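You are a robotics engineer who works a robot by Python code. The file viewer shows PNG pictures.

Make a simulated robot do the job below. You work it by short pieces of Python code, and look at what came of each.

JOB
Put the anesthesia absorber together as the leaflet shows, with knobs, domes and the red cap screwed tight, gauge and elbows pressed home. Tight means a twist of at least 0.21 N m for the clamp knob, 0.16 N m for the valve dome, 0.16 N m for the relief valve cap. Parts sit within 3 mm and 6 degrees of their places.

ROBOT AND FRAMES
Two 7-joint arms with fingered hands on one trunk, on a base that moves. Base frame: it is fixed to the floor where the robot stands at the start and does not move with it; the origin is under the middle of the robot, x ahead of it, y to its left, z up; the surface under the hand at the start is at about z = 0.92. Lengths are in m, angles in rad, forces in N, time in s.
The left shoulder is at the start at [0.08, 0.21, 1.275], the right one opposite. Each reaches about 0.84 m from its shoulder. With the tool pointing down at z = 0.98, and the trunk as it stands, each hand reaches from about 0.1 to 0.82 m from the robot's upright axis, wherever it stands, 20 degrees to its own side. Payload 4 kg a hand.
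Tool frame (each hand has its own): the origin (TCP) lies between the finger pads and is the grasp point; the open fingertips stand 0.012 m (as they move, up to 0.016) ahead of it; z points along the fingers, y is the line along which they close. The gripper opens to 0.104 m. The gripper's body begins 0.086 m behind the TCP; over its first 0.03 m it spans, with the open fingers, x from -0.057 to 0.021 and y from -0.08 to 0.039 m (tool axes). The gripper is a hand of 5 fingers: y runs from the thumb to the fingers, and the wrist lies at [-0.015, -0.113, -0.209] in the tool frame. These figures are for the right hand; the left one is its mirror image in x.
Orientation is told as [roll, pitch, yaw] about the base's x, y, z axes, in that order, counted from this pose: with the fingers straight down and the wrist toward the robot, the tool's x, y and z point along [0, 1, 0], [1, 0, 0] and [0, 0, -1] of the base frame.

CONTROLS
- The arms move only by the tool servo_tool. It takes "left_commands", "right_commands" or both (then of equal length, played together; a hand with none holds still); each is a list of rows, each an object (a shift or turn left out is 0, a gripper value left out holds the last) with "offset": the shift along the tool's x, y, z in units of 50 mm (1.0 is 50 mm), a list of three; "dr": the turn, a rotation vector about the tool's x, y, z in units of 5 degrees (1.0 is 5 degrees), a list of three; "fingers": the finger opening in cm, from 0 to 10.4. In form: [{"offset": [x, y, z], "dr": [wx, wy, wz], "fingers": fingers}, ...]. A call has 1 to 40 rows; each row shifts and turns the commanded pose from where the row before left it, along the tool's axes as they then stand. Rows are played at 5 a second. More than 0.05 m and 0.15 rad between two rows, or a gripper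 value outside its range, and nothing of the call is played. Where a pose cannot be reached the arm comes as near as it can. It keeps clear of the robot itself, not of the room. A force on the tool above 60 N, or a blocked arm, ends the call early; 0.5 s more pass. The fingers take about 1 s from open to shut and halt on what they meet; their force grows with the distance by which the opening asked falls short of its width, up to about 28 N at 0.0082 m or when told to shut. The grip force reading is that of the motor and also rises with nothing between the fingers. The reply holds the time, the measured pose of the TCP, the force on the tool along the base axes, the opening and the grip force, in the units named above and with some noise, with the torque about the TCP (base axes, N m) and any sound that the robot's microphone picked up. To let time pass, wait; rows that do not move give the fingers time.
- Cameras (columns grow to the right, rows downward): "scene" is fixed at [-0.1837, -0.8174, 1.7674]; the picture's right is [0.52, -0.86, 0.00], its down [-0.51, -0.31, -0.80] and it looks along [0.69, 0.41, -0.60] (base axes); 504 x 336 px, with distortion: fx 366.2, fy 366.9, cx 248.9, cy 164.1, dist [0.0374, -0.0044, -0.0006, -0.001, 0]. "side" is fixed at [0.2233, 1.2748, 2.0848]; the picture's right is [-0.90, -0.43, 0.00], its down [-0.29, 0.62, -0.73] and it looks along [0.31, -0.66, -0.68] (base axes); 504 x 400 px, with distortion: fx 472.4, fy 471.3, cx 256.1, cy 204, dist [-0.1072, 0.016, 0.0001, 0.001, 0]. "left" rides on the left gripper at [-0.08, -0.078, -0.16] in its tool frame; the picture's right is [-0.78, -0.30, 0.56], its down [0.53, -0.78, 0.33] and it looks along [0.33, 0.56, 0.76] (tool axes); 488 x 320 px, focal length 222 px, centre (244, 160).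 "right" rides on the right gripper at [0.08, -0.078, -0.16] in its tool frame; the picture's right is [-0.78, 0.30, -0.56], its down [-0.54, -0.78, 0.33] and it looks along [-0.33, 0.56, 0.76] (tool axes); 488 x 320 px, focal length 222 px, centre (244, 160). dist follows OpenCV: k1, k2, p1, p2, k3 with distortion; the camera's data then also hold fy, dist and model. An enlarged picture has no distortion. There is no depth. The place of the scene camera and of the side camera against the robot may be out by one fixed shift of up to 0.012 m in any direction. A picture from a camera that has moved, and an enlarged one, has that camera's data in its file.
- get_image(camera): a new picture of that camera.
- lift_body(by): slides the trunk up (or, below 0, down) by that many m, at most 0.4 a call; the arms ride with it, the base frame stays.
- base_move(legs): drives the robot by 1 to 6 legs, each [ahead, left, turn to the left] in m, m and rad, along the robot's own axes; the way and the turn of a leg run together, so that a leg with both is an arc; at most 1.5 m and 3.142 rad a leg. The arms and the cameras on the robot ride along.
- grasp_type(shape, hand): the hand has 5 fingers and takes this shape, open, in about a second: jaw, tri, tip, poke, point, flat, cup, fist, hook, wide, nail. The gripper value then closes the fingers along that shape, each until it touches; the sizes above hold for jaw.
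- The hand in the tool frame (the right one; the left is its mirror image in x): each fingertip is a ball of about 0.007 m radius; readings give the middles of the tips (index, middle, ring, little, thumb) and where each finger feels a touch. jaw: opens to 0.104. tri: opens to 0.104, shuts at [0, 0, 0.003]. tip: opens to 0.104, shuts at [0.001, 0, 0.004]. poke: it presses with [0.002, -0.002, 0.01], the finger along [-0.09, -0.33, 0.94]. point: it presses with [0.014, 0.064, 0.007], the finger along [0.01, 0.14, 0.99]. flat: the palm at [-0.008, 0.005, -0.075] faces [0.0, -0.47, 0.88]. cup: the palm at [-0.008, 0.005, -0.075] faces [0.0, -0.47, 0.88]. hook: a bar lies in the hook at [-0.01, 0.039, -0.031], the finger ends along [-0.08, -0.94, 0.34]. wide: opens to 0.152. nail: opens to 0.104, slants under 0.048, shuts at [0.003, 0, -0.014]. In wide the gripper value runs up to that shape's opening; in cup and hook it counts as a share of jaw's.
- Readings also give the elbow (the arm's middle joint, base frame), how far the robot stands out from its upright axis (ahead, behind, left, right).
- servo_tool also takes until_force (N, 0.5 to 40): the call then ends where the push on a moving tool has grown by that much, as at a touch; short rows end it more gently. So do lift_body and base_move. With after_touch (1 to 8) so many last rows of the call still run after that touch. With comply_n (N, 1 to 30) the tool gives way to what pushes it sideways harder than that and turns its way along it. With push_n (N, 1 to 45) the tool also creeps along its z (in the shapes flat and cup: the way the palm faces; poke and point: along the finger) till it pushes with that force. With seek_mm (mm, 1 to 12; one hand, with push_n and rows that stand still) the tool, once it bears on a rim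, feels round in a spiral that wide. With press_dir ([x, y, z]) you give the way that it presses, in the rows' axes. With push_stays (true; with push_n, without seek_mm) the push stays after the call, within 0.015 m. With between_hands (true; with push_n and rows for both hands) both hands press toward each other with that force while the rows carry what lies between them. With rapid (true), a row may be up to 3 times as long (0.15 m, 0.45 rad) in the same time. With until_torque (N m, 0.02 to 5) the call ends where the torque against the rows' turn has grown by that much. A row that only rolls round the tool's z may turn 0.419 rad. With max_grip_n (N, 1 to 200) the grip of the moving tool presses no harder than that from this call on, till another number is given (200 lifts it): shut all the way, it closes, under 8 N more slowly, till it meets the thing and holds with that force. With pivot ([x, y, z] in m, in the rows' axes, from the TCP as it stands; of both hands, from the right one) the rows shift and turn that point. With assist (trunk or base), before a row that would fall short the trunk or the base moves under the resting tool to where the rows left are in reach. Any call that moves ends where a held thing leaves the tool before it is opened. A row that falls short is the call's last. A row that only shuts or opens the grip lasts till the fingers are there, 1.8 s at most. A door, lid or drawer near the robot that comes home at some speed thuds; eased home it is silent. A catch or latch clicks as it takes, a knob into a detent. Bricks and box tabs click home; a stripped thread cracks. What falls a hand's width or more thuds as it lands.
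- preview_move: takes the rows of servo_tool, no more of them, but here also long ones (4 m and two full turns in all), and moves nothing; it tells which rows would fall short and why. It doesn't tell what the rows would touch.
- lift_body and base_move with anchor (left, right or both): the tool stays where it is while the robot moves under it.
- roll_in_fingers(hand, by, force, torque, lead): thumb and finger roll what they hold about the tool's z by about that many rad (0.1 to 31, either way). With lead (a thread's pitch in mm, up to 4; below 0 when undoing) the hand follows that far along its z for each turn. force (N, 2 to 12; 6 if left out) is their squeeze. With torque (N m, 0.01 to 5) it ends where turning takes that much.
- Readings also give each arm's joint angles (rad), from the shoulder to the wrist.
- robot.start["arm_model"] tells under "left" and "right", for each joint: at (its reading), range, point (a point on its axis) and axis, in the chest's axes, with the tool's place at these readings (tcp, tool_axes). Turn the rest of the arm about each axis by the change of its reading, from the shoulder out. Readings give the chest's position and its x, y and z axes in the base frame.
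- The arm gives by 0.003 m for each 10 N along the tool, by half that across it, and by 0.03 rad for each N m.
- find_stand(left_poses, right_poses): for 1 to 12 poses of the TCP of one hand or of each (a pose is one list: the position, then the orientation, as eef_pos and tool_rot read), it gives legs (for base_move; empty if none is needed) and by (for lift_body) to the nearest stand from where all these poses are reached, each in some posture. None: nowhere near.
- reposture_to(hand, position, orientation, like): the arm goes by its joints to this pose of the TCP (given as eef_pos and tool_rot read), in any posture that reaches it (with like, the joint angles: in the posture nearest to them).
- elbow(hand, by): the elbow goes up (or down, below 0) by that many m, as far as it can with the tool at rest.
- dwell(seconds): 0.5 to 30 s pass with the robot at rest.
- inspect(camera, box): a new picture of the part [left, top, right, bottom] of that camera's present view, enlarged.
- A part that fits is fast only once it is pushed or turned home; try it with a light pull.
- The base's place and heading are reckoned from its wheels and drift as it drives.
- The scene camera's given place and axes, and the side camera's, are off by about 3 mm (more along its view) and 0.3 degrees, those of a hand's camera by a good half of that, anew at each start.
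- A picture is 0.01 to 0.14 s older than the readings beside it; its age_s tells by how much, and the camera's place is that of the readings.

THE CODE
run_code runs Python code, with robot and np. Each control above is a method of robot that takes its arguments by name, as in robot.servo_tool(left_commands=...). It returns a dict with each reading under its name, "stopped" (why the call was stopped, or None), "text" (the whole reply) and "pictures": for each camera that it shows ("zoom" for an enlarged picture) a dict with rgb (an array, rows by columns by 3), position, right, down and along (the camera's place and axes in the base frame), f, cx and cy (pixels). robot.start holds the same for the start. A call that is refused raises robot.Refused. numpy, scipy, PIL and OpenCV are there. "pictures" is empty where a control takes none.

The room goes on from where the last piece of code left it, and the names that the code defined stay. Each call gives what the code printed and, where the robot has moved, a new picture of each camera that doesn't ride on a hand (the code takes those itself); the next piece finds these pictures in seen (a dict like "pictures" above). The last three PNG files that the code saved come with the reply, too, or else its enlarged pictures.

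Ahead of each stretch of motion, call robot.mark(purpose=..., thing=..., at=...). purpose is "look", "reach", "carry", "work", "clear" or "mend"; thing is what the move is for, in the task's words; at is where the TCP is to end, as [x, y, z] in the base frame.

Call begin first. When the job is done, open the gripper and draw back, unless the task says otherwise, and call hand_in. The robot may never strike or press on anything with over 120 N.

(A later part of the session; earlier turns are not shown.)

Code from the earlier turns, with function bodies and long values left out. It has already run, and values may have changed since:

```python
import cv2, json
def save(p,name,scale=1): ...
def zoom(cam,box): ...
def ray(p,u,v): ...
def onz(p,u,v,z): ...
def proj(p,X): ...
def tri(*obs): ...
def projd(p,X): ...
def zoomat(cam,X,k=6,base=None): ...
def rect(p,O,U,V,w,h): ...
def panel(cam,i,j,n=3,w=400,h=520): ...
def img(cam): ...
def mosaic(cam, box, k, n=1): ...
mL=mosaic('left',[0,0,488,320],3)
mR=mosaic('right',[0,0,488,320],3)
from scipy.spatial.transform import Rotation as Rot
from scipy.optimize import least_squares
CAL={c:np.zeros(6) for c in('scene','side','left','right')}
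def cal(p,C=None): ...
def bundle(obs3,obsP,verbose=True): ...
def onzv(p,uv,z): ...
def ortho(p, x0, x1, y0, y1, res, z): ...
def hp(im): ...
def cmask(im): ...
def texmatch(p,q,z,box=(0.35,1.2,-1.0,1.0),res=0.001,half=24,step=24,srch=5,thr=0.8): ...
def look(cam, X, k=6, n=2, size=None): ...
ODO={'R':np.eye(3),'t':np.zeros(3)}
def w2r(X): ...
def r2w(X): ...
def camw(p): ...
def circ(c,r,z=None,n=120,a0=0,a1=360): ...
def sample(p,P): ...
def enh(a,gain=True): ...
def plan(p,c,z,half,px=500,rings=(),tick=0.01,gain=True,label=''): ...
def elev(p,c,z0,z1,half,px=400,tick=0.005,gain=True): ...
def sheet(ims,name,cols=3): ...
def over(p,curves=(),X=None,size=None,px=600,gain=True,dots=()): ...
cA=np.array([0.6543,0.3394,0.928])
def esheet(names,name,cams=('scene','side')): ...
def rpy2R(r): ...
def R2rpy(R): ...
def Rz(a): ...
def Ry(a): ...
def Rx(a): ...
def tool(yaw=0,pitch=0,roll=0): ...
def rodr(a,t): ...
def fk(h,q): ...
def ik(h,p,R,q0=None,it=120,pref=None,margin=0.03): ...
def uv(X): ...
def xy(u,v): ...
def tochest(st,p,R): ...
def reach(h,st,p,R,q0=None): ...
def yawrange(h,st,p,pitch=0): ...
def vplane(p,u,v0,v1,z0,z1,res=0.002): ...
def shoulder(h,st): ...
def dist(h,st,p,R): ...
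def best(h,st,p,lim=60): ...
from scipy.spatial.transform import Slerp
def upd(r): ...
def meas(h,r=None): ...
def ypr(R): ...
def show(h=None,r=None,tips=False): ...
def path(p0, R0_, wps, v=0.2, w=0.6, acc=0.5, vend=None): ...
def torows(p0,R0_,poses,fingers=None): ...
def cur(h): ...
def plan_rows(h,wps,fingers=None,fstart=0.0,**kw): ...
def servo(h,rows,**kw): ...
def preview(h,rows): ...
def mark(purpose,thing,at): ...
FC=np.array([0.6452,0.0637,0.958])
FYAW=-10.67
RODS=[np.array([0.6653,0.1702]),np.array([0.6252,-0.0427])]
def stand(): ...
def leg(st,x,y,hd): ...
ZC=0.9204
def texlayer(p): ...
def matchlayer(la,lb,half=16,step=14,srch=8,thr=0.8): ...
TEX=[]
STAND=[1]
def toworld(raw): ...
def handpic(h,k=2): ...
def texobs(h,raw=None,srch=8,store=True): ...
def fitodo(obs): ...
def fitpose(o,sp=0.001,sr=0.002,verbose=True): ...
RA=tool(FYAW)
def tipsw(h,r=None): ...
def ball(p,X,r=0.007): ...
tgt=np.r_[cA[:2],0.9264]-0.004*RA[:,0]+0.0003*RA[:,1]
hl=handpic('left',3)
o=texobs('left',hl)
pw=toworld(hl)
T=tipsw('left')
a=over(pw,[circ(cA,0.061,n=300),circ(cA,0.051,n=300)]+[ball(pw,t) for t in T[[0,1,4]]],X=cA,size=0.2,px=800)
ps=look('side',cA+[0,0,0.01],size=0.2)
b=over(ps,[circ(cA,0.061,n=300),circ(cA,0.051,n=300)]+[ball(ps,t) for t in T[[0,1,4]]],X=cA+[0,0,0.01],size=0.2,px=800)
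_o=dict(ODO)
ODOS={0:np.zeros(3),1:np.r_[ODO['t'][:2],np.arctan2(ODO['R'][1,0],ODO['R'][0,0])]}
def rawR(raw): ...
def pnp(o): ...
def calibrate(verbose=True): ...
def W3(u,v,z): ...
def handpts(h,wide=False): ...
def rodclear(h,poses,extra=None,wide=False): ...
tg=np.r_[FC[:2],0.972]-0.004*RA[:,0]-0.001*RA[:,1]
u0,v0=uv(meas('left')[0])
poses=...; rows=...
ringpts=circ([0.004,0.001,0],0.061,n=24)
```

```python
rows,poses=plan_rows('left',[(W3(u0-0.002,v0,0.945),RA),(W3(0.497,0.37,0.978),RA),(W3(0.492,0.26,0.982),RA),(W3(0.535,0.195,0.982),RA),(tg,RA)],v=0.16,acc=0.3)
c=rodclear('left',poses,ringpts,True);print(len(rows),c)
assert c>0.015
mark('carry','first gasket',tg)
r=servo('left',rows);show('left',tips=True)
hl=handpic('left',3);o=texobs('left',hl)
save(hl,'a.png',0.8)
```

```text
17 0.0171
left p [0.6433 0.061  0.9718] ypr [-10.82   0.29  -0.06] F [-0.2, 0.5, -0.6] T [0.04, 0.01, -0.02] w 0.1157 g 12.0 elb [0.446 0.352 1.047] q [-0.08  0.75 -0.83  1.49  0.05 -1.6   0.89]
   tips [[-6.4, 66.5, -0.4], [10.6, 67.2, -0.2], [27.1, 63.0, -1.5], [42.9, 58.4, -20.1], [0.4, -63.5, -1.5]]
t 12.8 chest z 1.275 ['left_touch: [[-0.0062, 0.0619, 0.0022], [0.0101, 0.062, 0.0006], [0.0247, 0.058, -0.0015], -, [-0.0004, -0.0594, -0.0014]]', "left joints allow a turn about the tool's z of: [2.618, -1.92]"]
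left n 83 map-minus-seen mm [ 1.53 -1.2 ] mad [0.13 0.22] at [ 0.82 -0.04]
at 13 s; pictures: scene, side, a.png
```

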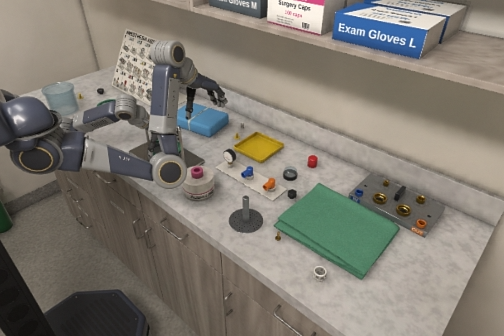

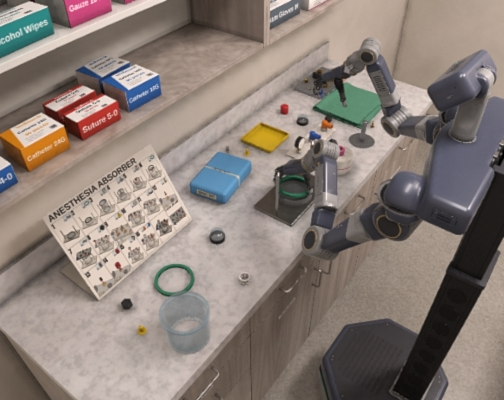

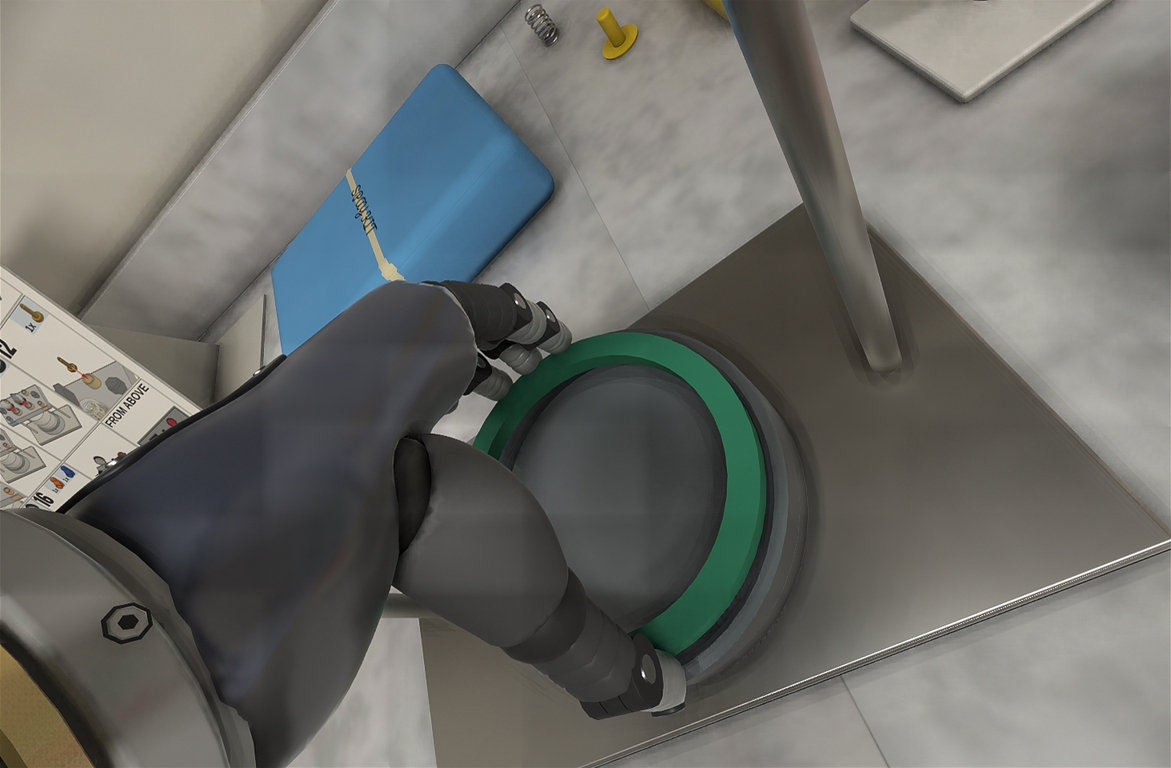

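```python
from scipy.ndimage import map_coordinates,gaussian_filter1d
FIX={}
def handfix(h,raw=None,verbose=True):
    # pose correction of the hand camera for the present reading, from the counter's texture
    raw=raw or handpic(h,3);o=texobs(h,raw)
    x=fitpose(o,0.0006,0.0015,verbose) if o else np.zeros(6)
    FIX[h]=x;return applyfix(toworld(raw),x)
def applyfix(p,x):
    q=dict(p);q['position']=p['position']+x[:3];R=Rot.from_rotvec(x[3:]).as_matrix()
    for k in('right','down','along'): q[k]=R@p[k]
    return q
def hlook(h,X,**kw): return applyfix(look(h,X,**kw),FIX.get(h,np.zeros(6)))
def featimg(p,f):
    a=np.asarray(p['rgb']).astype(np.float32)
    if f=='green': g=(a[...,1]-a[...,0])/(a.sum(-1)+40)*300
    elif f=='yellow': g=(a[...,0]+a[...,1]-2*a[...,2])/(a.sum(-1)+40)*200
    elif f=='red': g=(a[...,0]-a[...,1])/(a.sum(-1)+40)*200
    elif f=='blue': g=(a[...,2]-a[...,0])/(a.sum(-1)+40)*200
    elif f=='log': g=np.log(a.mean(-1)+8)*60
    else: g=a.mean(-1)
    return cv2.GaussianBlur(g,(0,0),0.8)
def edgefit(model,x0,views,srch=(0.003,0.0015,0.0008),prior=None,thr=1.5,verbose=True):
    # model(x,view_index)-> list of (Nx3 polyline, feature, sign); sign: 0 any, else sign of the step along the left normal in the picture
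    x=np.array(x0,float);cache={}
    for sr in srch:
        obs=[]
        for vi,p in enumerate(views):
            q=cal(p)
            for ci,(cu,f,sg) in enumerate(model(x,vi)):
                if (vi,f) not in cache: cache[vi,f]=featimg(p,f)
                g=cache[vi,f];u=proj(q,cu);t=np.gradient(u,axis=0);t/=np.linalg.norm(t,axis=1)[:,None]+1e-9;n=np.c_[t[:,1],-t[:,0]]
                sc=q['f']/((cu.mean(0)-q['position'])@q['along']);L=max(2.0,sr*sc);s=np.linspace(-L,L,int(4*L)+1)
                pp=u[:,None]+n[:,None]*s[None,:,None]
                pr=map_coordinates(g,[pp[...,1],pp[...,0]],order=1,cval=np.nan)
                d=np.gradient(pr,s,axis=1);d=abs(d) if sg==0 else d*sg
                d=np.nan_to_num(d,nan=0);k=d.argmax(1);ok=(k>0)&(k<len(s)-1)&(d.max(1)>thr)
                i=np.nonzero(ok)[0];k=k[i]
                if len(i)==0: continue
                off=s[k]+(s[1]-s[0])*0.5*(d[i,k-1]-d[i,k+1])/(d[i,k-1]-2*d[i,k]+d[i,k+1]-1e-9)
                obs.append((vi,ci,i,u[i]+n[i]*off[:,None],n[i],sc,q))
        def res(x):
            r=[];M={}
            for vi,ci,i,e,n,sc,q in obs:
                if vi not in M: M[vi]=model(x,vi)
                r.append(((proj(q,M[vi][ci][0][i])-e)*n).sum(1)/sc/0.0002)
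            if prior is not None: r.append((x-np.array(x0))/np.array(prior))
            return np.concatenate(r)
        s_=least_squares(res,x,loss='cauchy',x_scale=0.001);x=s_.x
    if verbose: print('fit',np.round(x,4),'n',len(s_.fun),'inl',int((abs(s_.fun)<1.5).sum()),'sd mm',np.round(np.sqrt(np.diag(np.linalg.pinv(s_.jac.T@s_.jac)))*1000,2))
    return x
def tcirc(x,r,dz=0,n=100,a0=0,a1=360):
    R=Rot.from_rotvec([x[3],x[4],0]).as_matrix() if len(x)>3 else np.eye(3)
    return circ([0,0,dz],r,n=n,a0=a0,a1=a1)@R.T+x[:3]
def azim(p,c):
    d=cal(p)['position'][:2]-np.asarray(c)[:2];return np.degrees(np.arctan2(d[1],d[0]))
def ringmodel(views):
    def m(x,vi):
        a=azim(views[vi],x)
        return [(tcirc(x,0.061,0,70,a+100,a+260),'green',0),(tcirc(x,0.061,-0.008,50,a-60,a+60),'green',0),(tcirc(x,0.051,0,60,a-70,a+70),'green',0),(tcirc(x,0.051,-0.008,60,a+110,a+250),'green',0)]
    return m
pl=handfix('left',hl);TEX.pop()
c0=np.r_[FC[:2],0.974]
vs=[look('side',c0,size=0.19),look('scene',c0,size=0.19),pl]
xr=edgefit(ringmodel(vs),np.r_[c0,0,0],vs)
xr1=edgefit(ringmodel(vs[:2]),xr,vs[:2]);xr2=edgefit(ringmodel(vs[2:]),xr,vs[2:])
sheet([over(p,[tcirc(xr,0.061,n=300),tcirc(xr,0.051,n=300),circ(FC,0.068,n=300),circ(FC,0.064,n=300)],X=c0,size=0.17,px=600) for p in vs],'a.png')
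```

```text
left n 83 map-minus-seen mm [ 1.53 -1.2 ] mad [0.13 0.22] at [ 0.82 -0.04]
left cam shift mm [ 1.41 -0.09  0.17] rot mrad [-1.93  0.21 -2.5 ] res 0.16
fit [0.6446 0.0632 0.9732 0.0842 0.0117] n 377 inl 240 sd mm [0.06 0.06 0.07 1.07 0.94]
fit [0.6444 0.0627 0.9726 0.0895 0.0131] n 237 inl 173 sd mm [0.06 0.06 0.06 0.82 1.1 ]
fit [0.6445 0.0628 0.9742 0.0849 0.0289] n 146 inl 132 sd mm [0.14 0.09 0.33 2.75 3.42]
at 13 s; pictures: a.png
```

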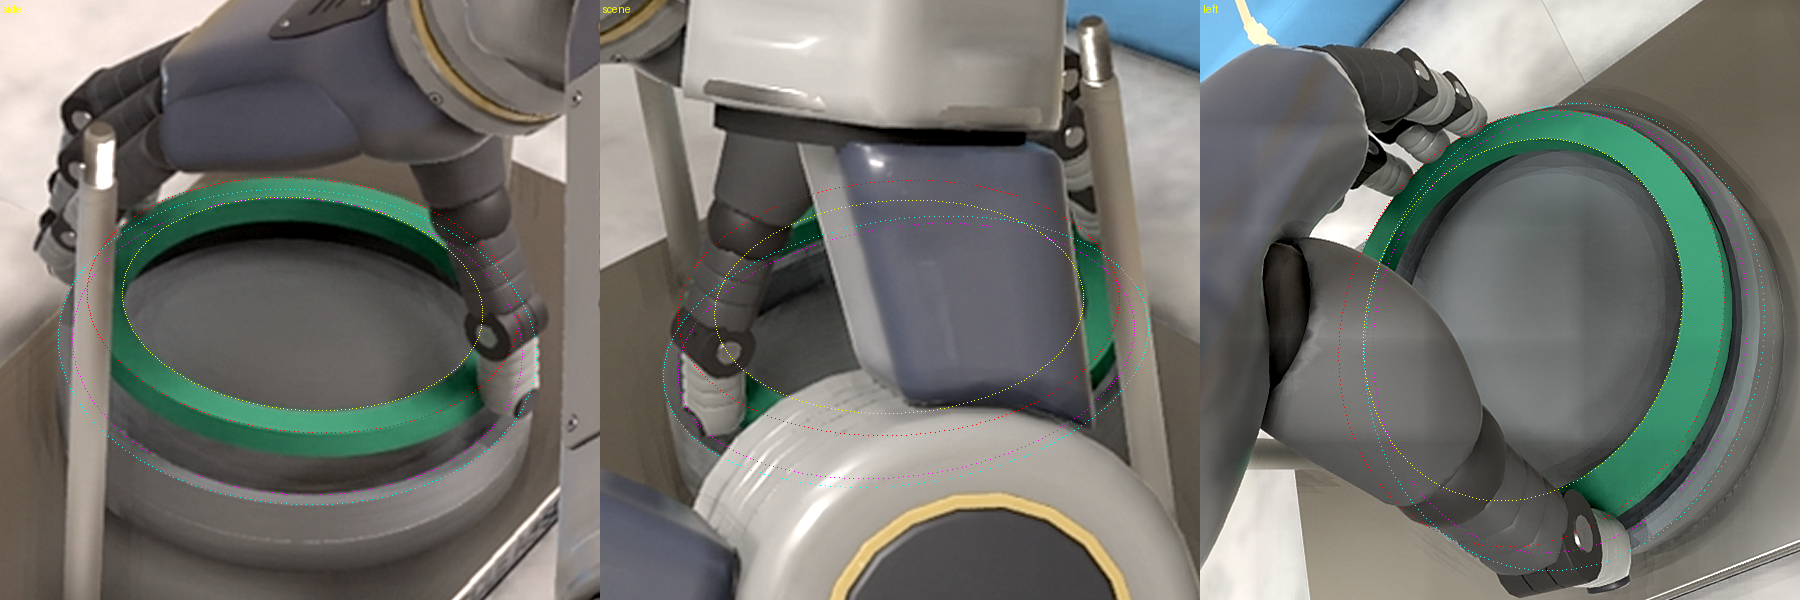

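```python
def rel(h,d,n=1,rot=None,fingers=None):
    # n equal rows of a world shift d
    p,R=cur(h);R1=R if rot is None else rot@R
    sl=Slerp([0,1],Rot.from_matrix([R,R1]))
    return torows(p,R,[(p+np.asarray(d)*(i+1)/n,sl((i+1)/n).as_matrix()) for i in range(n)],fingers)
mark('carry','first gasket',meas('left')[0]+[0.0007,0.0004,-0.006])
rows=rel('left',[0.0007,0.0004,-0.002])+rel('left',[0,0,-0.004],2)+[dict(fingers=13.6)]
r=servo('left',rows);show('left',tips=True)
vs=[look('side',c0,size=0.19),look('left',c0,size=0.19)]
cfl=np.r_[FC[:2],0.950]
sheet([over(p,[tcirc(cfl,0.061,n=300),tcirc(cfl,0.051,n=300),circ(FC,0.068,n=300)],X=FC,size=0.17,px=700) for p in vs],'a.png')
```

```text
left p [0.6426 0.0609 0.9651] ypr [-10.82   0.17  -0.06] F [0.3, 0.6, 0.0] T [-0.03, 0.04, -0.01] w 0.1364 g 0.0 elb [0.442 0.351 1.046] q [-0.08  0.74 -0.83  1.48  0.04 -1.58  0.89]
   tips [[-5.7, 73.8, -8.1], [11.4, 74.5, -6.9], [28.4, 74.8, -10.6], [43.8, 70.8, -30.5], [1.0, -75.5, -7.8]]
t 14.6 chest z 1.275 ["left joints allow a turn about the tool's z of: [2.618, -1.047]"]
at 15 s; pictures: scene, side, a.png
```

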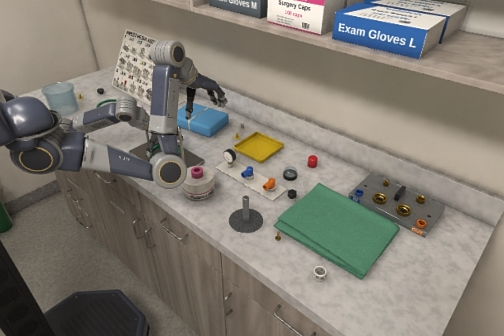

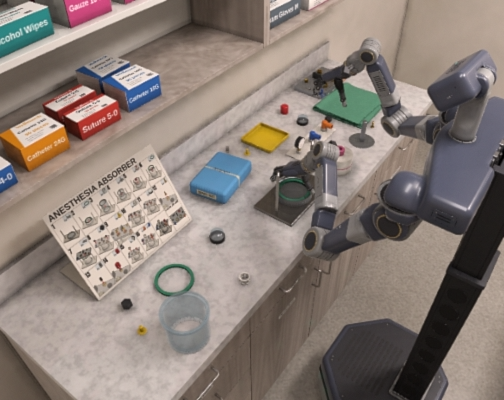

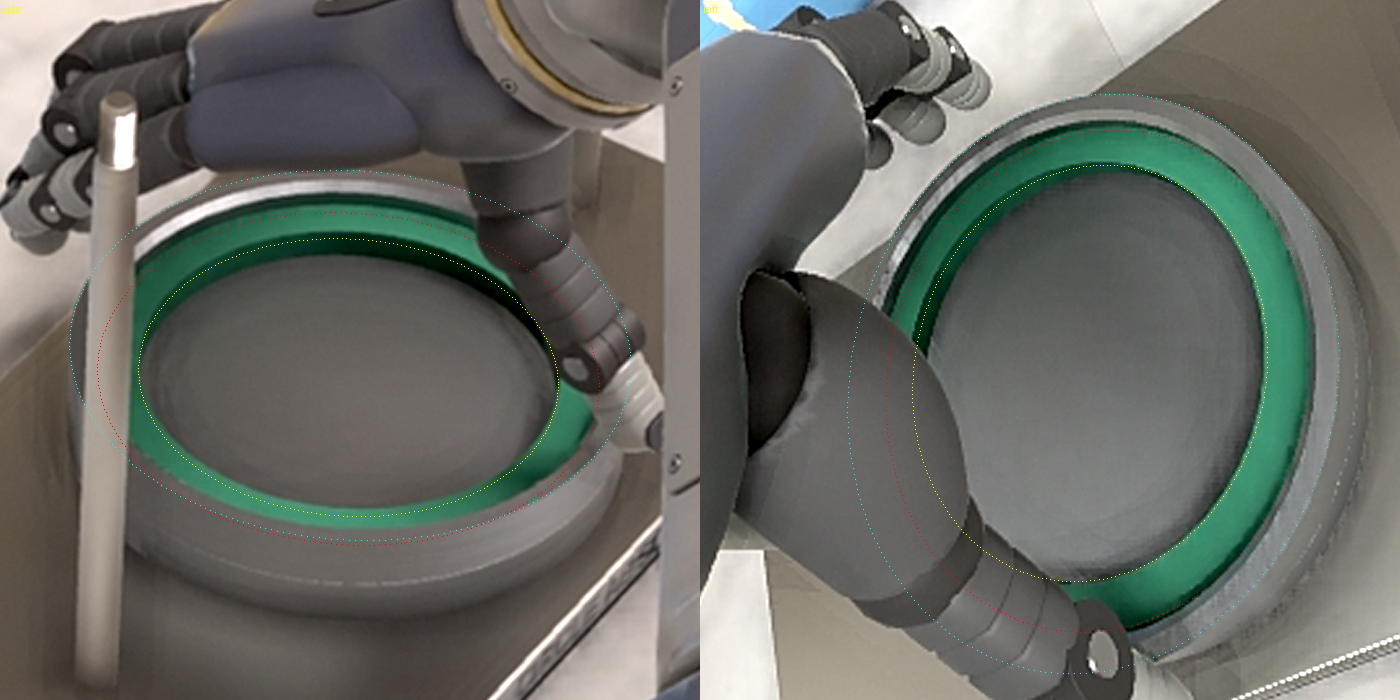

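```python
def ringin(views):
    def m(x,vi):
        a=azim(views[vi],x)
        return [(tcirc(x,0.051,0,80,a-80,a+80),'green',0),(tcirc(x,0.051,0,80,a+110,a+250),'green',0),(tcirc(x,0.051,-0.008,60,a+110,a+250),'green',0)]
    return m
xr=edgefit(ringin(vs),np.r_[FC[:2],0.952,0,0],vs,srch=(0.0015,0.001,0.0006))
cC=np.array([0.690,0.722,1.033])
VC=[look(c,cC-[0,0,0.055],size=0.2,n=4) for c in('scene','side')]
VC2=[look(c,cC,size=0.15,n=4) for c in('scene','side')]
sheet([elev(VC[0],cC,0.88,1.08,0.075,px=750),plan(VC2[1],cC,1.033,0.075,px=900,rings=(0.056,0.062,0.066))],'a.png',2)
```

```text
fit [ 0.645   0.0641  0.9532 -0.002  -0.    ] n 332 inl 299 sd mm [0.04 0.04 0.05 0.84 0.88]
at 15 s; pictures: a.png
```

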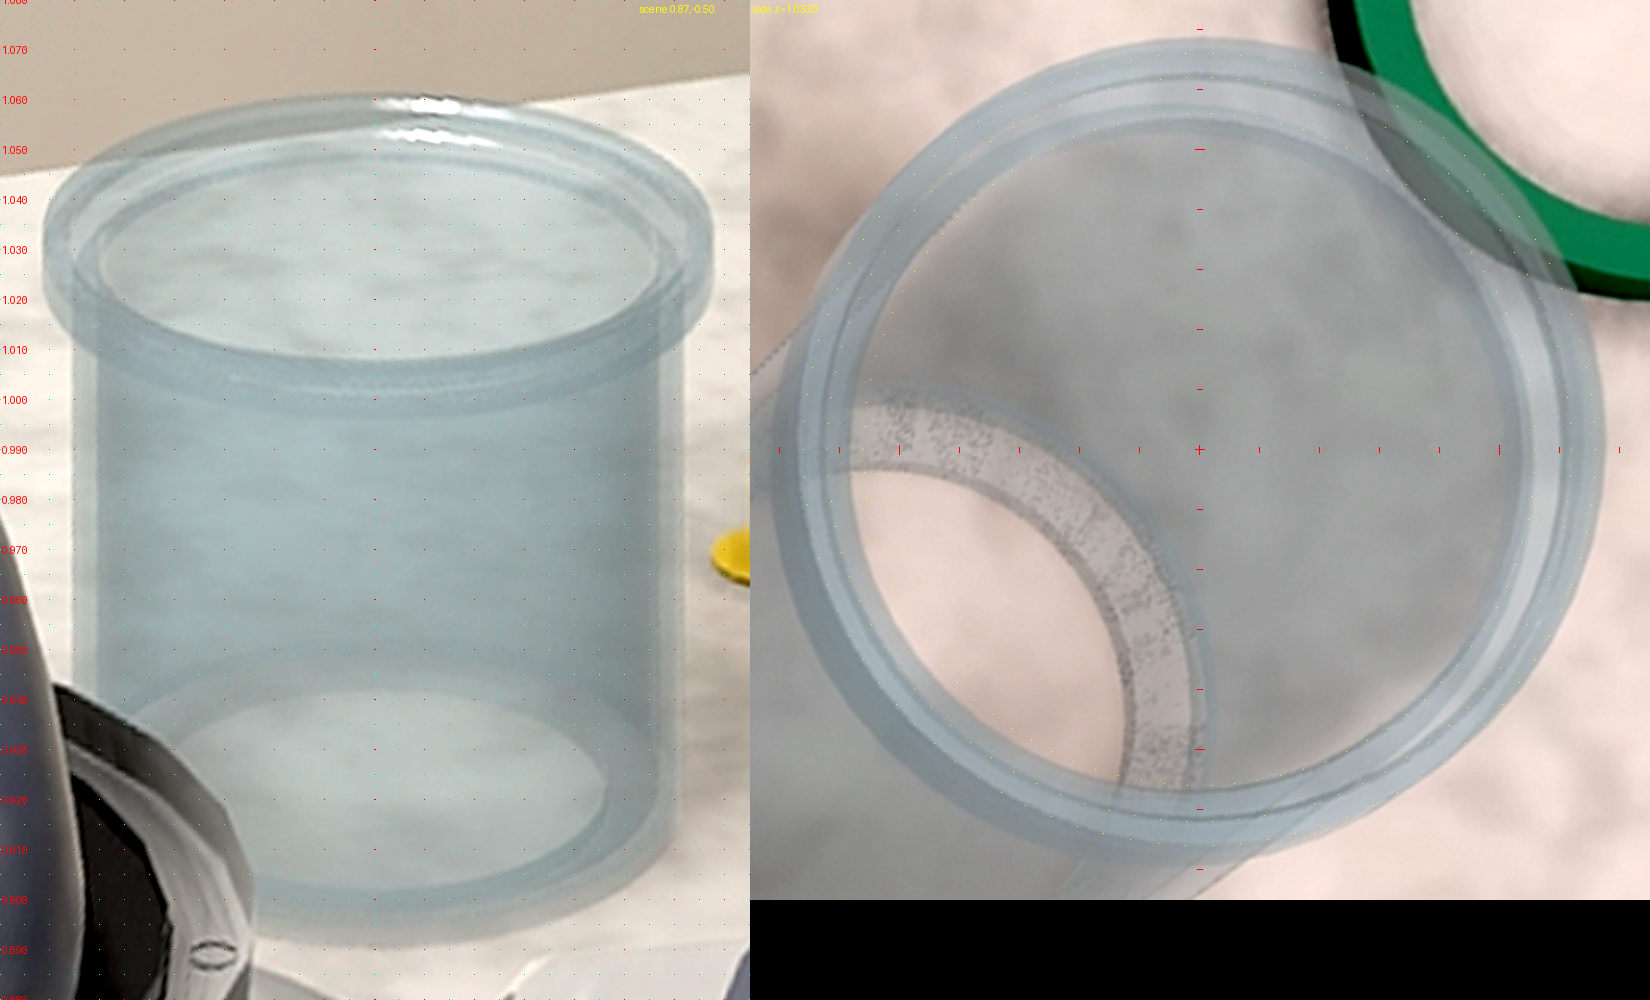

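```python
cC=np.array([0.6911,0.7221,1.0345])
RC=tool(FYAW+25)
tg=np.r_[cC[:2],1.05]-0.004*RC[:,0]-0.001*RC[:,1]
u0,v0=uv(meas('left')[0])
rows,poses=plan_rows('left',[(W3(u0-0.01,v0,1.04),RA),(W3(0.58,0.215,1.13),RA),(W3(0.55,0.45,1.135),tool(FYAW+10)),(tg+[0,-0.015,0.035],RC),(tg,RC)],v=0.22,acc=0.5,fingers=15.2,fstart=0.5)
c=rodclear('left',poses,None,True);print(len(rows),c)
assert c>0.015
mark('reach','canister',tg-[0,0,0.026])
r=servo('left',rows);show('left',tips=True);print(tg)
pl=handfix('left');T=tipsw('left')+FIX['left'][:3]
ps=look('side',cC,size=0.2)
sheet([over(p,[circ(cC,0.067,n=300),circ(cC,0.067,1.024,n=300)]+[ball(p,t) for t in T[[0,1,4]]],X=cC,size=0.22,px=700) for p in(pl,ps)],'a.png')
```

```text
22 0.0184
left p [0.6927 0.7179 1.0513] ypr [14.33 -0.23 -0.23] F [0.2, 0.7, -0.1] T [-0.01, 0.0, 0.01] w 0.1517 g 0.0 elb [0.295 0.662 1.157] q [ 1.54  1.21 -1.11  1.31  1.05 -1.24  0.04]
   tips [[-6.4, 81.4, -15.3], [10.4, 83.3, -12.8], [27.8, 84.4, -17.0], [44.7, 75.4, -34.8], [-0.3, -83.1, -14.5]]
t 20.0 chest z 1.2729 ["left joints allow a turn about the tool's z of: [1.396, -2.443]"]
[0.6911 0.718  1.05  ]
left n 532 map-minus-seen mm [-2.35  0.9 ] mad [0.42 0.31] at [0.95 0.78]
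left cam shift mm [-0.77  0.91 -0.88] rot mrad [ 2.84  1.78 -0.54] res 0.14
at 20 s; pictures: scene, side, a.png
```

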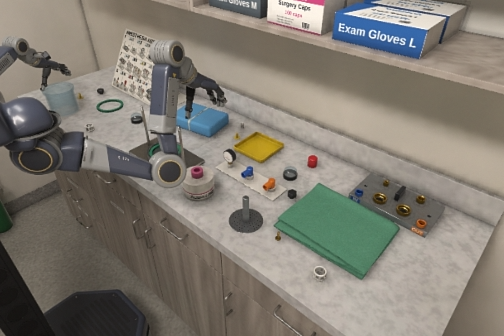

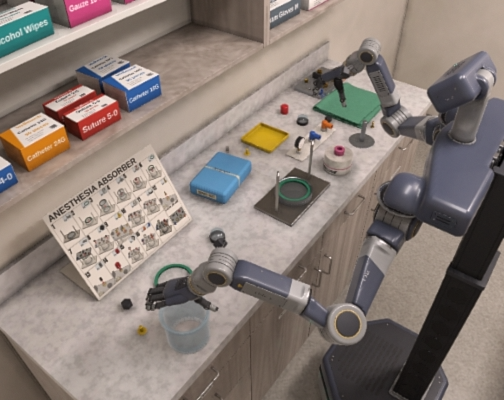

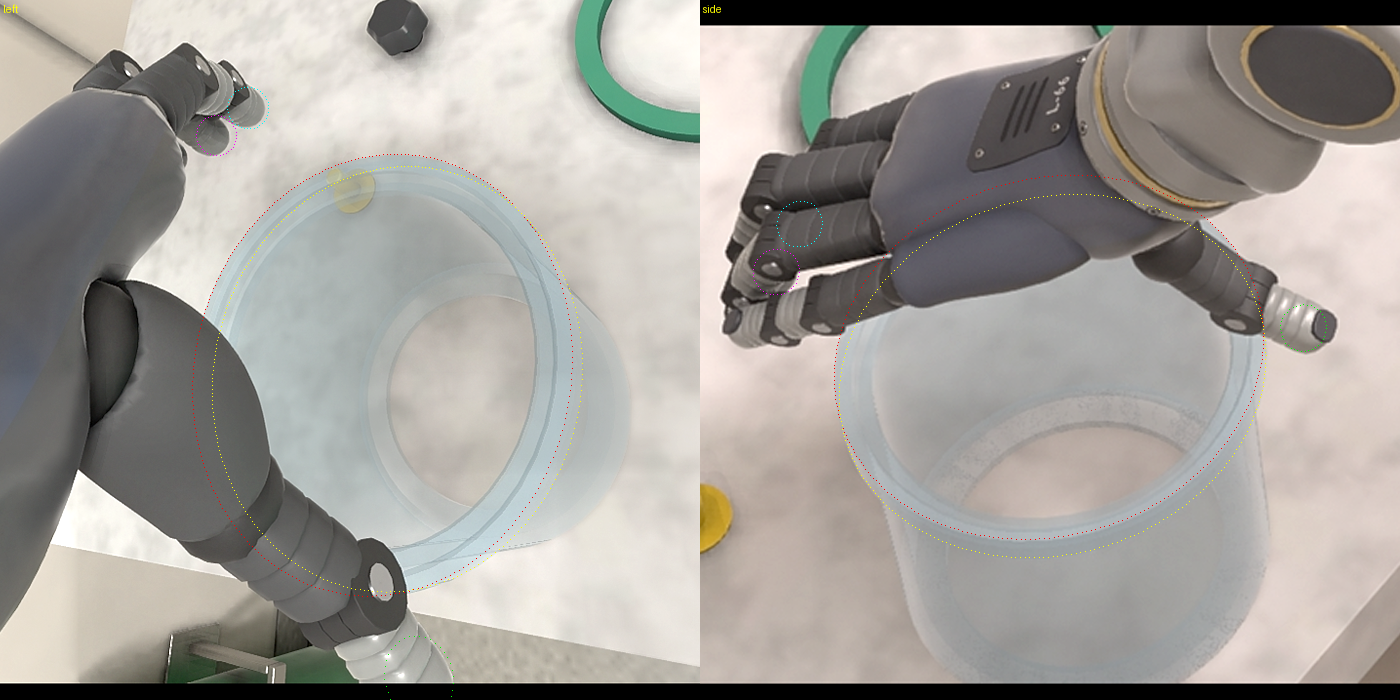

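```python
def tcpfix(h):
    # tool pose with the texture correction of the camera applied
    p,R=meas(h);x=FIX.get(h,np.zeros(6));Rf=Rot.from_rotvec(x[3:]).as_matrix()
    cam=p+R@[-0.08 if h=='left' else 0.08,-0.078,-0.16]
    return cam+x[:3]+Rf@(p-cam),Rf@R
pt,Rt=tcpfix('left');print(pt)
tg=np.r_[cC[:2],1.0255]-0.004*RC[:,0]-0.001*RC[:,1]
p0,R_=meas('left')
rows,poses=plan_rows('left',[(p0+tg-pt,R_)],v=0.08,acc=0.25)
rows+=[dict(fingers=12.0)]
r=servo('left',rows,max_grip_n=18);show('left',tips=True)
pl=handfix('left');T=tipsw('left')+FIX['left'][:3];print(tcpfix('left')[0],tg)
ps=look('side',cC,size=0.2)
sheet([over(p,[circ(cC,0.067,n=300),circ(cC,0.067,1.024,n=300)]+[ball(p,t) for t in T[[0,1,4]]],X=cC,size=0.22,px=600) for p in(pl,ps)],'a.png')
```

```text
[0.6917 0.7192 1.0506]
left p [0.691  0.7159 1.0266] ypr [14.33 -0.23 -0.23] F [0.3, -0.1, 3.0] T [0.02, -0.13, -0.02] w 0.126 g 18.5 elb [0.293 0.66  1.148] q [ 1.55  1.16 -1.14  1.31  1.03 -1.19  0.04]
   tips [[-7.1, 71.0, -5.0], [10.7, 71.7, -2.1], [28.4, 67.4, -3.8], [42.8, 57.6, -20.1], [-2.0, -70.9, -4.8]]
t 22.4 chest z 1.2748 ['left_touch: [[-0.0061, 0.066, -0.007], [0.0108, 0.0677, -0.0032], [0.0261, 0.0635, -0.0052], -, [0.0002, -0.0659, -0.007]]', "left joints allow a turn about the tool's z of: [1.396, -2.443]"]
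left n 520 map-minus-seen mm [0.14 1.76] mad [0.14 0.17] at [0.97 0.8 ]
left cam shift mm [0.11 1.78 0.47] rot mrad [ 0.4   1.06 -0.59] res 0.12
[0.691  0.7177 1.027 ] [0.6911 0.718  1.0255]
at 22 s; pictures: scene, side, a.png
```

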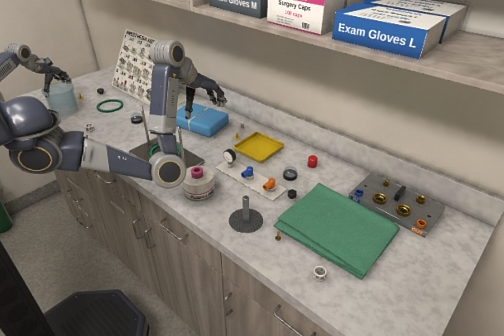

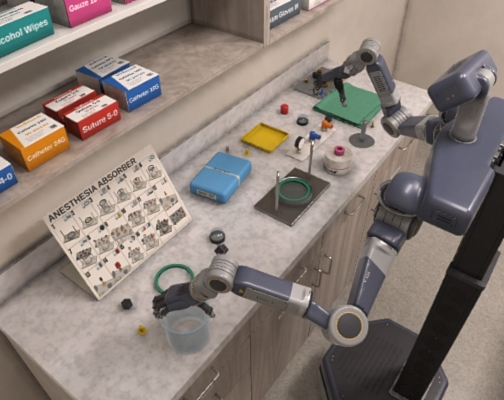

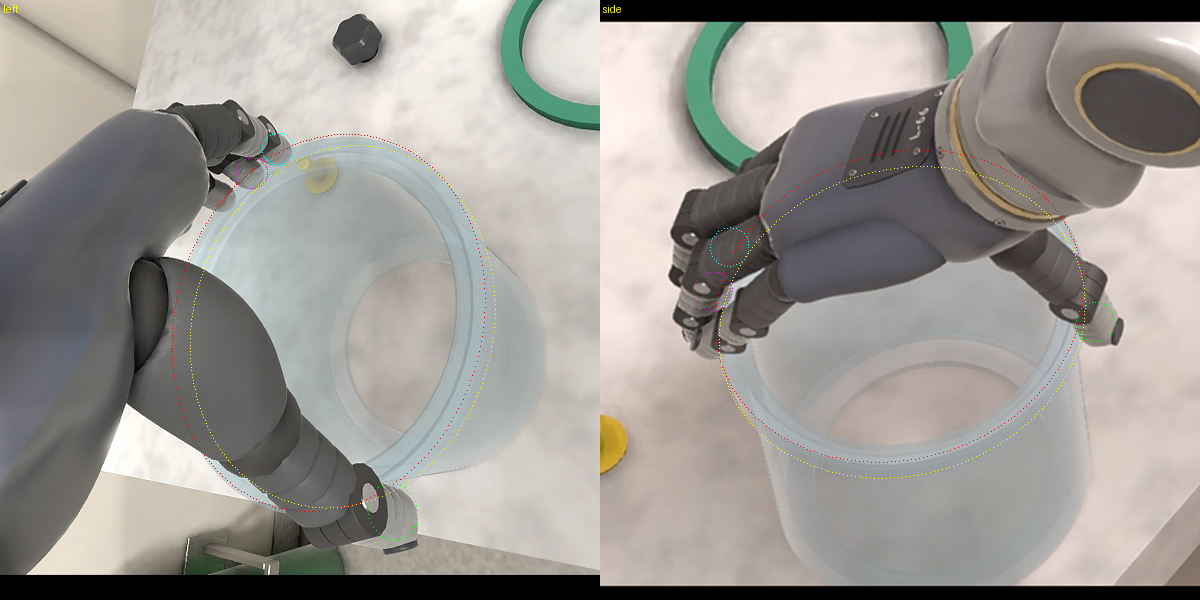

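```python
mark('carry','canister',np.r_[FC[:2],1.06])
r=servo('left',rel('left',[0,0,0.004])+rel('left',[0,0,0.012],2));show('left',tips=True)
def cylmodel(views,R,z0,z1,f='grey'):
    def m(x,vi):
        Rm=Rot.from_rotvec([x[3],x[4],0]).as_matrix() if len(x)>3 else np.eye(3);out=[]
        d=Rm.T@(cal(views[vi])['position']-x[:3]);a=np.arctan2(d[1],d[0]);b=np.arccos(R/np.hypot(d[0],d[1]))
        for s in(-1,1):
            out.append((np.c_[np.full(30,R*np.cos(a+s*b)),np.full(30,R*np.sin(a+s*b)),np.linspace(z0,z1,30)]@Rm.T+x[:3],f,0))
        return out
    return m
def canmodel(views):
    cm=cylmodel(views,0.061,0.005,0.085,'blue')
    def m(x,vi):
        a=azim(views[vi],x)
        return cm(x,vi)+[(tcirc(x,0.061,0.0005,60,a-70,a+70),'blue',0),(tcirc(x,0.067,0.114,70,a+100,a+260),'blue',0)]
    return m
c0=np.r_[cC[:2],0.935]
vs=[look(c,c0+[0,0,0.055],size=0.2,n=3) for c in('scene','side')]
xc=edgefit(canmodel(vs),np.r_[c0,0,0],vs,srch=(0.004,0.002,0.001),thr=0.5)
sheet([over(p,[tcirc(xc,0.061,n=300),tcirc(xc,0.067,0.114,n=300)],X=c0+[0,0,0.055],size=0.2,px=600) for p in vs],'a.png')
```

```text
STOPPED: stopped in row 3 (left hand): the held thing left the tool; the commanded pose is now the measured one
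left p [0.6916 0.7173 1.0415] ypr [14.33 -0.23 -0.23] F [-0.3, 0.1, -0.4] T [0.0, 0.03, 0.02] w 0.1208 g 0.0 elb [0.295 0.663 1.155] q [ 1.55  1.18 -1.12  1.32  1.04 -1.22  0.04]
   tips [[-6.1, 66.8, -1.8], [10.6, 67.3, -1.2], [28.1, 67.8, -4.2], [42.8, 64.5, -24.2], [0.7, -66.4, -3.2]]
t 23.8 chest z 1.2747 ["left joints allow a turn about the tool's z of: [1.396, -2.443]", 'stopped in row 3 (left hand): the held thing left the tool; the commanded pose is now the measured one']
fit [0.6865 0.7231 0.9343 0.0352 0.0618] n 64 inl 29 sd mm [0.29 0.24 0.15 3.79 4.19]
at 24 s; pictures: scene, side, a.png
```

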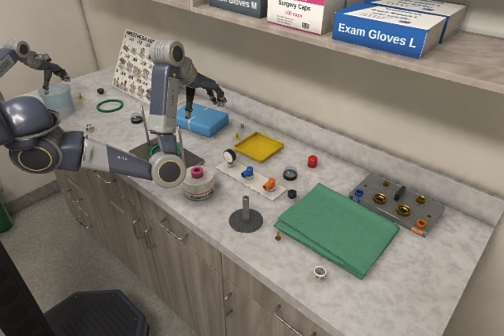

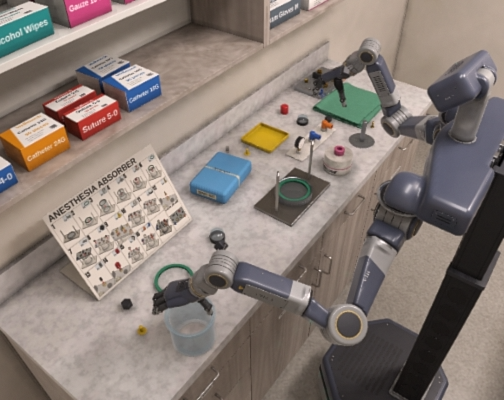

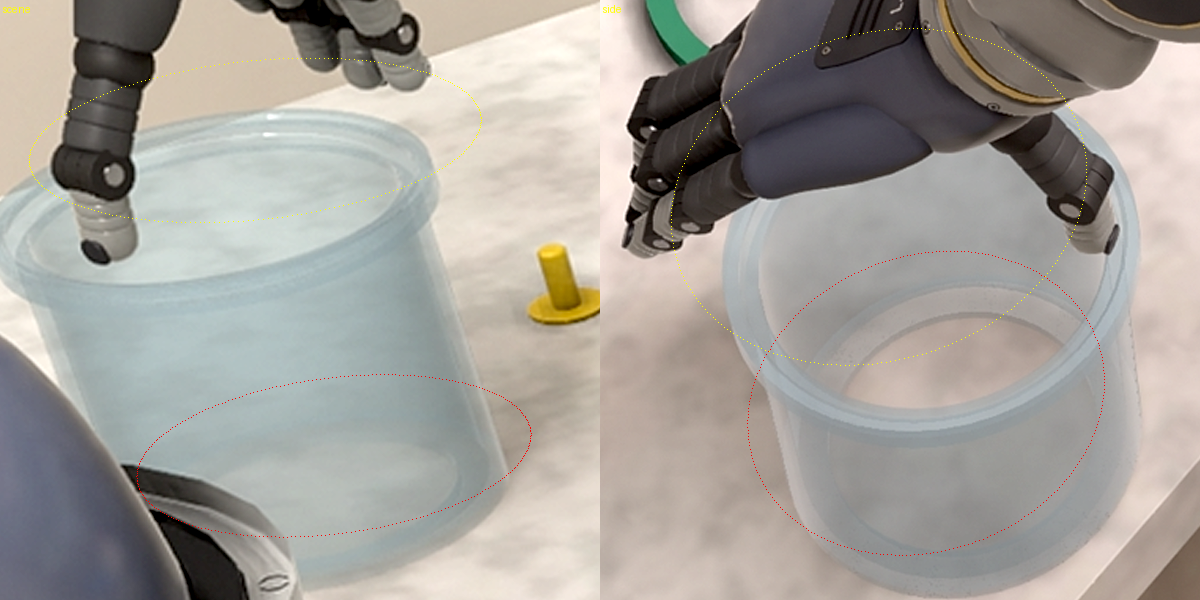

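```python
def canmodel(views):
    cm=cylmodel(views,0.061,0.005,0.085,'blue')
    def m(x,vi):
        a=azim(views[vi],x)
        return cm(x,vi)+[(tcirc(x,0.061,0.0005,60,a-70,a+70),'blue',0),(tcirc(x,0.067,0.114,70,a+100,a+260),'blue',0)]
    return m
c0=np.array([0.668,0.73,0.9204])
vs=[look(c,c0+[0,0,0.055],size=0.2,n=3) for c in('scene','side')]
xc=edgefit(canmodel(vs),c0,vs,srch=(0.008,0.005,0.003,0.002,0.001),thr=0.5,prior=(0.05,0.05,0.0001))
pl=handfix('left')
sheet([over(p,[tcirc(xc,0.061,n=300),tcirc(xc,0.067,0.114,n=300)],X=c0+[0,0,0.055],size=0.22,px=600) for p in vs+[pl]],'a.png');print(uv(xc))
```

```text
fit [0.6736 0.7229 0.9205] n 275 inl 204 sd mm [0.04 0.04 0.04]
left n 552 map-minus-seen mm [-0.95  1.91] mad [0.13 0.16] at [0.97 0.79]
left cam shift mm [-0.22  1.52 -0.92] rot mrad [ 1.15 -0.49  1.04] res 0.11
[0.5189 0.8409]
at 24 s; pictures: a.png
```

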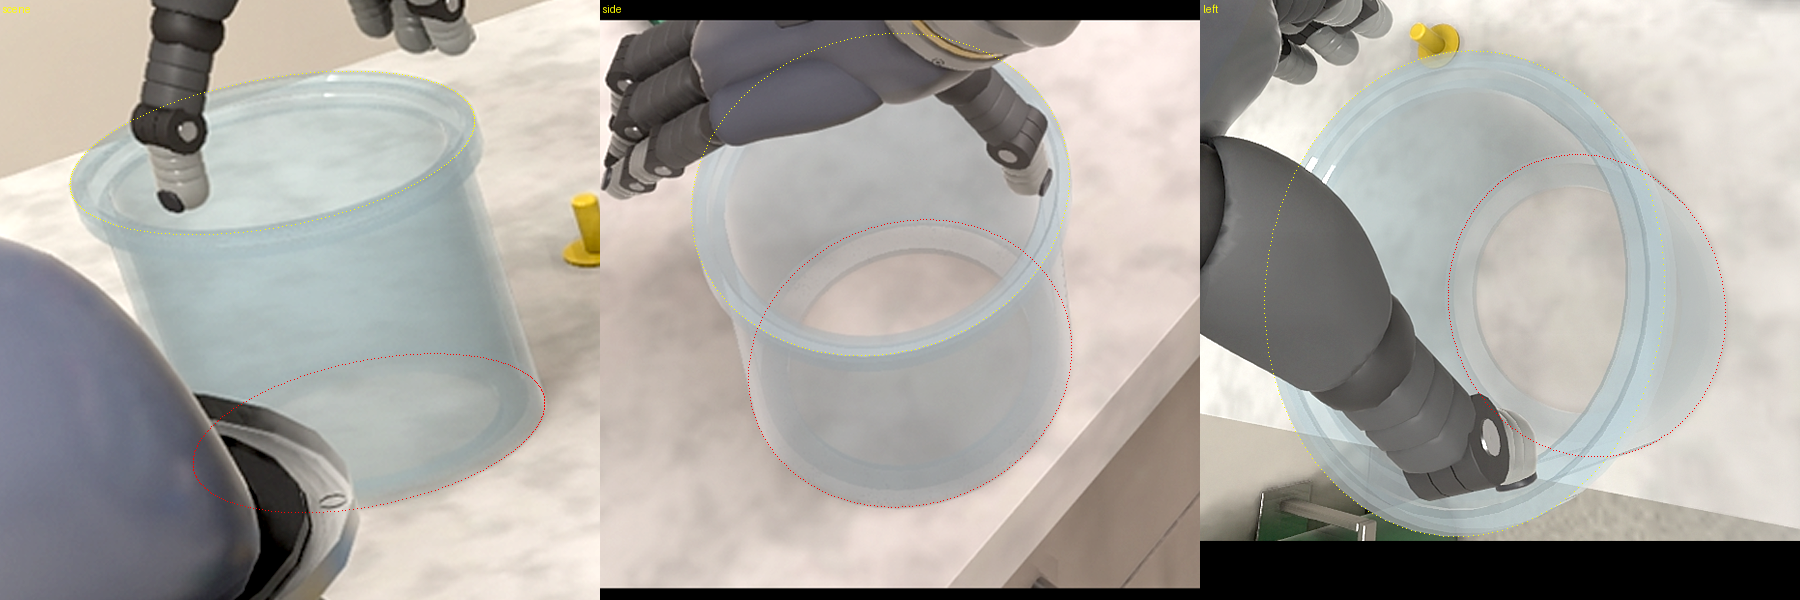

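```python
cC=np.array([0.6736,0.7229,1.0345])
tgC=np.r_[cC[:2],0]-0.0585*RC[:,1]-0.0015*RC[:,0]
mark('mend','canister',tgC+[0,0,1.012])
p0,R_=meas('left')
rows,poses=plan_rows('left',[(p0+[-0.005,0,0.018],RC),(tgC+[0,0,1.064],RC)],v=0.15,acc=0.4,fingers=10.4,fstart=0.5)
r=servo('left',rows)
r=upd(robot.grasp_type(shape='tri',hand='left'));show('left',tips=True)
rows=rel('left',[0,0,-0.012],4,fingers=3.4)
r=servo('left',rows);show('left',tips=True)
pl=handfix('left');T=tipsw('left')+FIX['left'][:3];pt,Rt=tcpfix('left');print(pt)
vs=[look(c,pt+[0.01,0,0.01],size=0.16,n=2) for c in('scene','side')]+[pl]
sheet([over(p,[circ(cC,0.067,n=300),circ(cC,0.056,1.03,n=300)]+[ball(p,t) for t in T],X=pt+[0.01,0,0.01],size=0.16,px=600) for p in vs],'a.png')
```

```text
left p [0.6172 0.7056 1.065 ] ypr [14.39  0.11  0.4 ] F [0.5, 0.1, 0.9] T [-0.03, -0.01, -0.01] w 0.0994 g 0.2 elb [0.238 0.652 1.132] q [ 1.74  1.11 -1.06  1.59  1.03 -1.39  0.04]
   tips [[-9.3, 57.7, 3.0], [9.1, 59.4, 3.1], [24.9, -7.2, -51.1], [36.7, -9.2, -54.3], [-0.7, -58.5, 1.9]]
t 26.3 chest z 1.2747 []
left p [0.6177 0.7058 1.0514] ypr [14.27  0.23  0.06] F [0.5, -0.5, -0.1] T [-0.03, -0.01, -0.01] w 0.0376 g 7.7 elb [0.252 0.634 1.102] q [ 1.69  1.   -0.95  1.59  0.93 -1.44 -0.03]
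   tips [[-9.4, 24.7, 4.2], [9.7, 25.2, 4.4], [24.4, -6.4, -55.4], [36.2, -8.4, -61.3], [-0.4, -26.7, 3.2]]
t 27.6 chest z 1.2745 ["left joints allow a turn about the tool's z of: [1.92, -3.142]"]
left n 767 map-minus-seen mm [-2.97  0.92] mad [0.62 0.34] at [0.94 0.79]
left cam shift mm [-0.84  1.68 -0.45] rot mrad [-0.35  1.47  0.58] res 0.14
[0.6166 0.7075 1.0508]
at 28 s; pictures: scene, side, a.png
```

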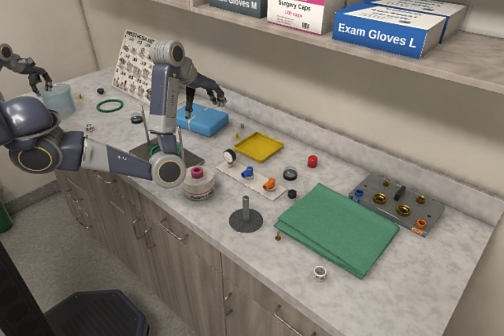

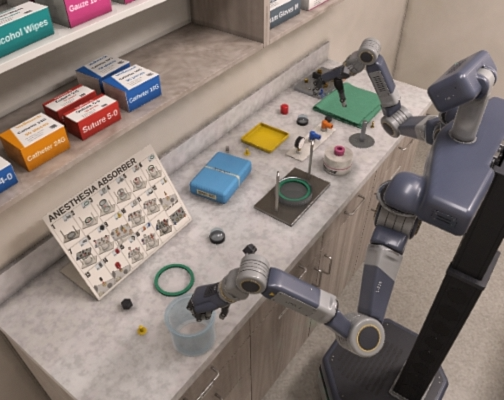

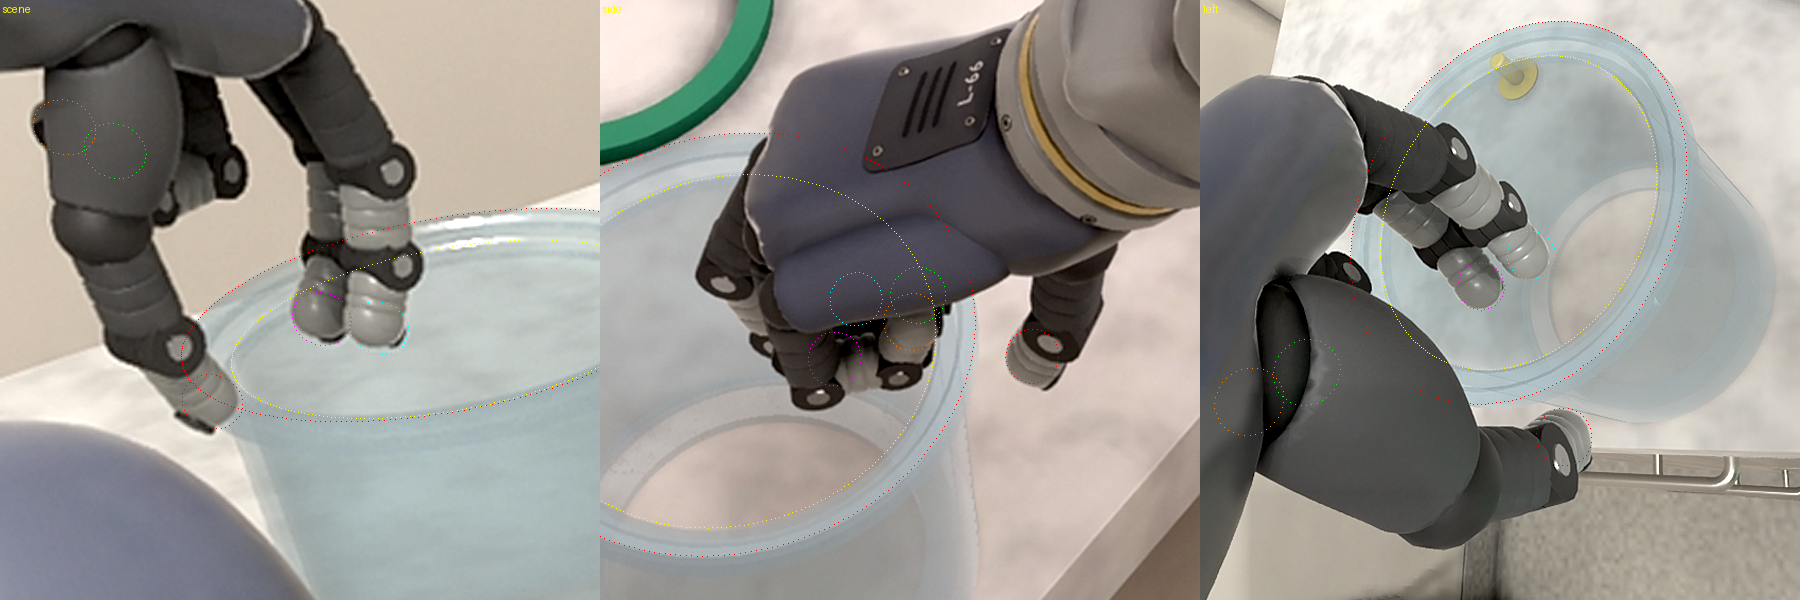

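```python
RCp=tool(FYAW+25,-10)
g=np.r_[cC[:2],1.011]-0.058*RC[:,1]
tg=g-0.004*RCp[:,2]
p0,R_=meas('left');d=pt-p0
rows,poses=plan_rows('left',[(tg-d,RCp)],v=0.08,acc=0.25,w=0.35)
rows+=[dict(fingers=0.0)]
r=servo('left',rows,max_grip_n=200);show('left',tips=True)
mark('carry','canister',np.r_[FC[:2],1.05]-0.058*RA[:,1])
r=servo('left',rel('left',[0,0,0.004])+rel('left',[0,0,0.016],2));show('left',tips=True)
c0=np.r_[cC[:2],0.938]
vs=[look(c,c0+[0,0,0.055],size=0.2,n=3) for c in('scene','side')]
xc=edgefit(canmodel(vs),np.r_[c0,0,0],vs,srch=(0.008,0.005,0.003,0.002,0.001),thr=0.5)
sheet([over(p,[tcirc(xc,0.061,n=300),tcirc(xc,0.067,0.114,n=300)],X=c0+[0,0,0.055],size=0.2,px=600) for p in vs],'a.png')
```

```text
left p [0.6177 0.7073 1.0172] ypr [14.27 -9.97 -0.17] F [-1.1, -0.1, -0.8] T [-0.03, 0.02, 0.02] w 0.0 g 27.8 elb [0.242 0.573 1.036] q [ 1.73  0.7  -0.84  1.67  0.79 -1.3  -0.23]
   tips [[-7.2, 2.6, 4.0], [8.3, 5.5, 4.0], [24.7, -7.2, -57.8], [35.4, -7.8, -64.3], [1.7, -10.2, 2.7]]
t 30.6 chest z 1.275 ['left_touch: [[-0.0072, -0.002, 0.0035], [0.0089, 0.0003, 0.0035], -, -, [0.0012, -0.0056, 0.0027]]', "left joints allow a turn about the tool's z of: [2.793, -1.745]"]
left p [0.6172 0.7065 1.036 ] ypr [14.27 -9.85 -0.06] F [-0.4, 0.4, -2.0] T [0.0, 0.17, -0.03] w 0.0 g 28.0 elb [0.261 0.574 1.037] q [ 1.64  0.7  -0.7   1.68  0.76 -1.39 -0.25]
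   tips [[-10.5, 2.8, 3.7], [9.0, 6.9, 5.2], [23.8, -6.1, -64.4], [37.1, -6.1, -70.5], [1.3, -8.4, 2.5]]
t 31.7 chest z 1.2754 ['left_touch: [[-0.0109, -0.0008, 0.0033], [0.0102, 0.0025, 0.0033], -, -, [0.0009, -0.0048, 0.004]]', "left joints allow a turn about the tool's z of: [2.793, -3.84]"]
fit [ 0.6621  0.711   0.9342 -0.0296  0.1234] n 301 inl 214 sd mm [0.07 0.05 0.03 0.9  1.33]
at 32 s; pictures: scene, side, a.png
```

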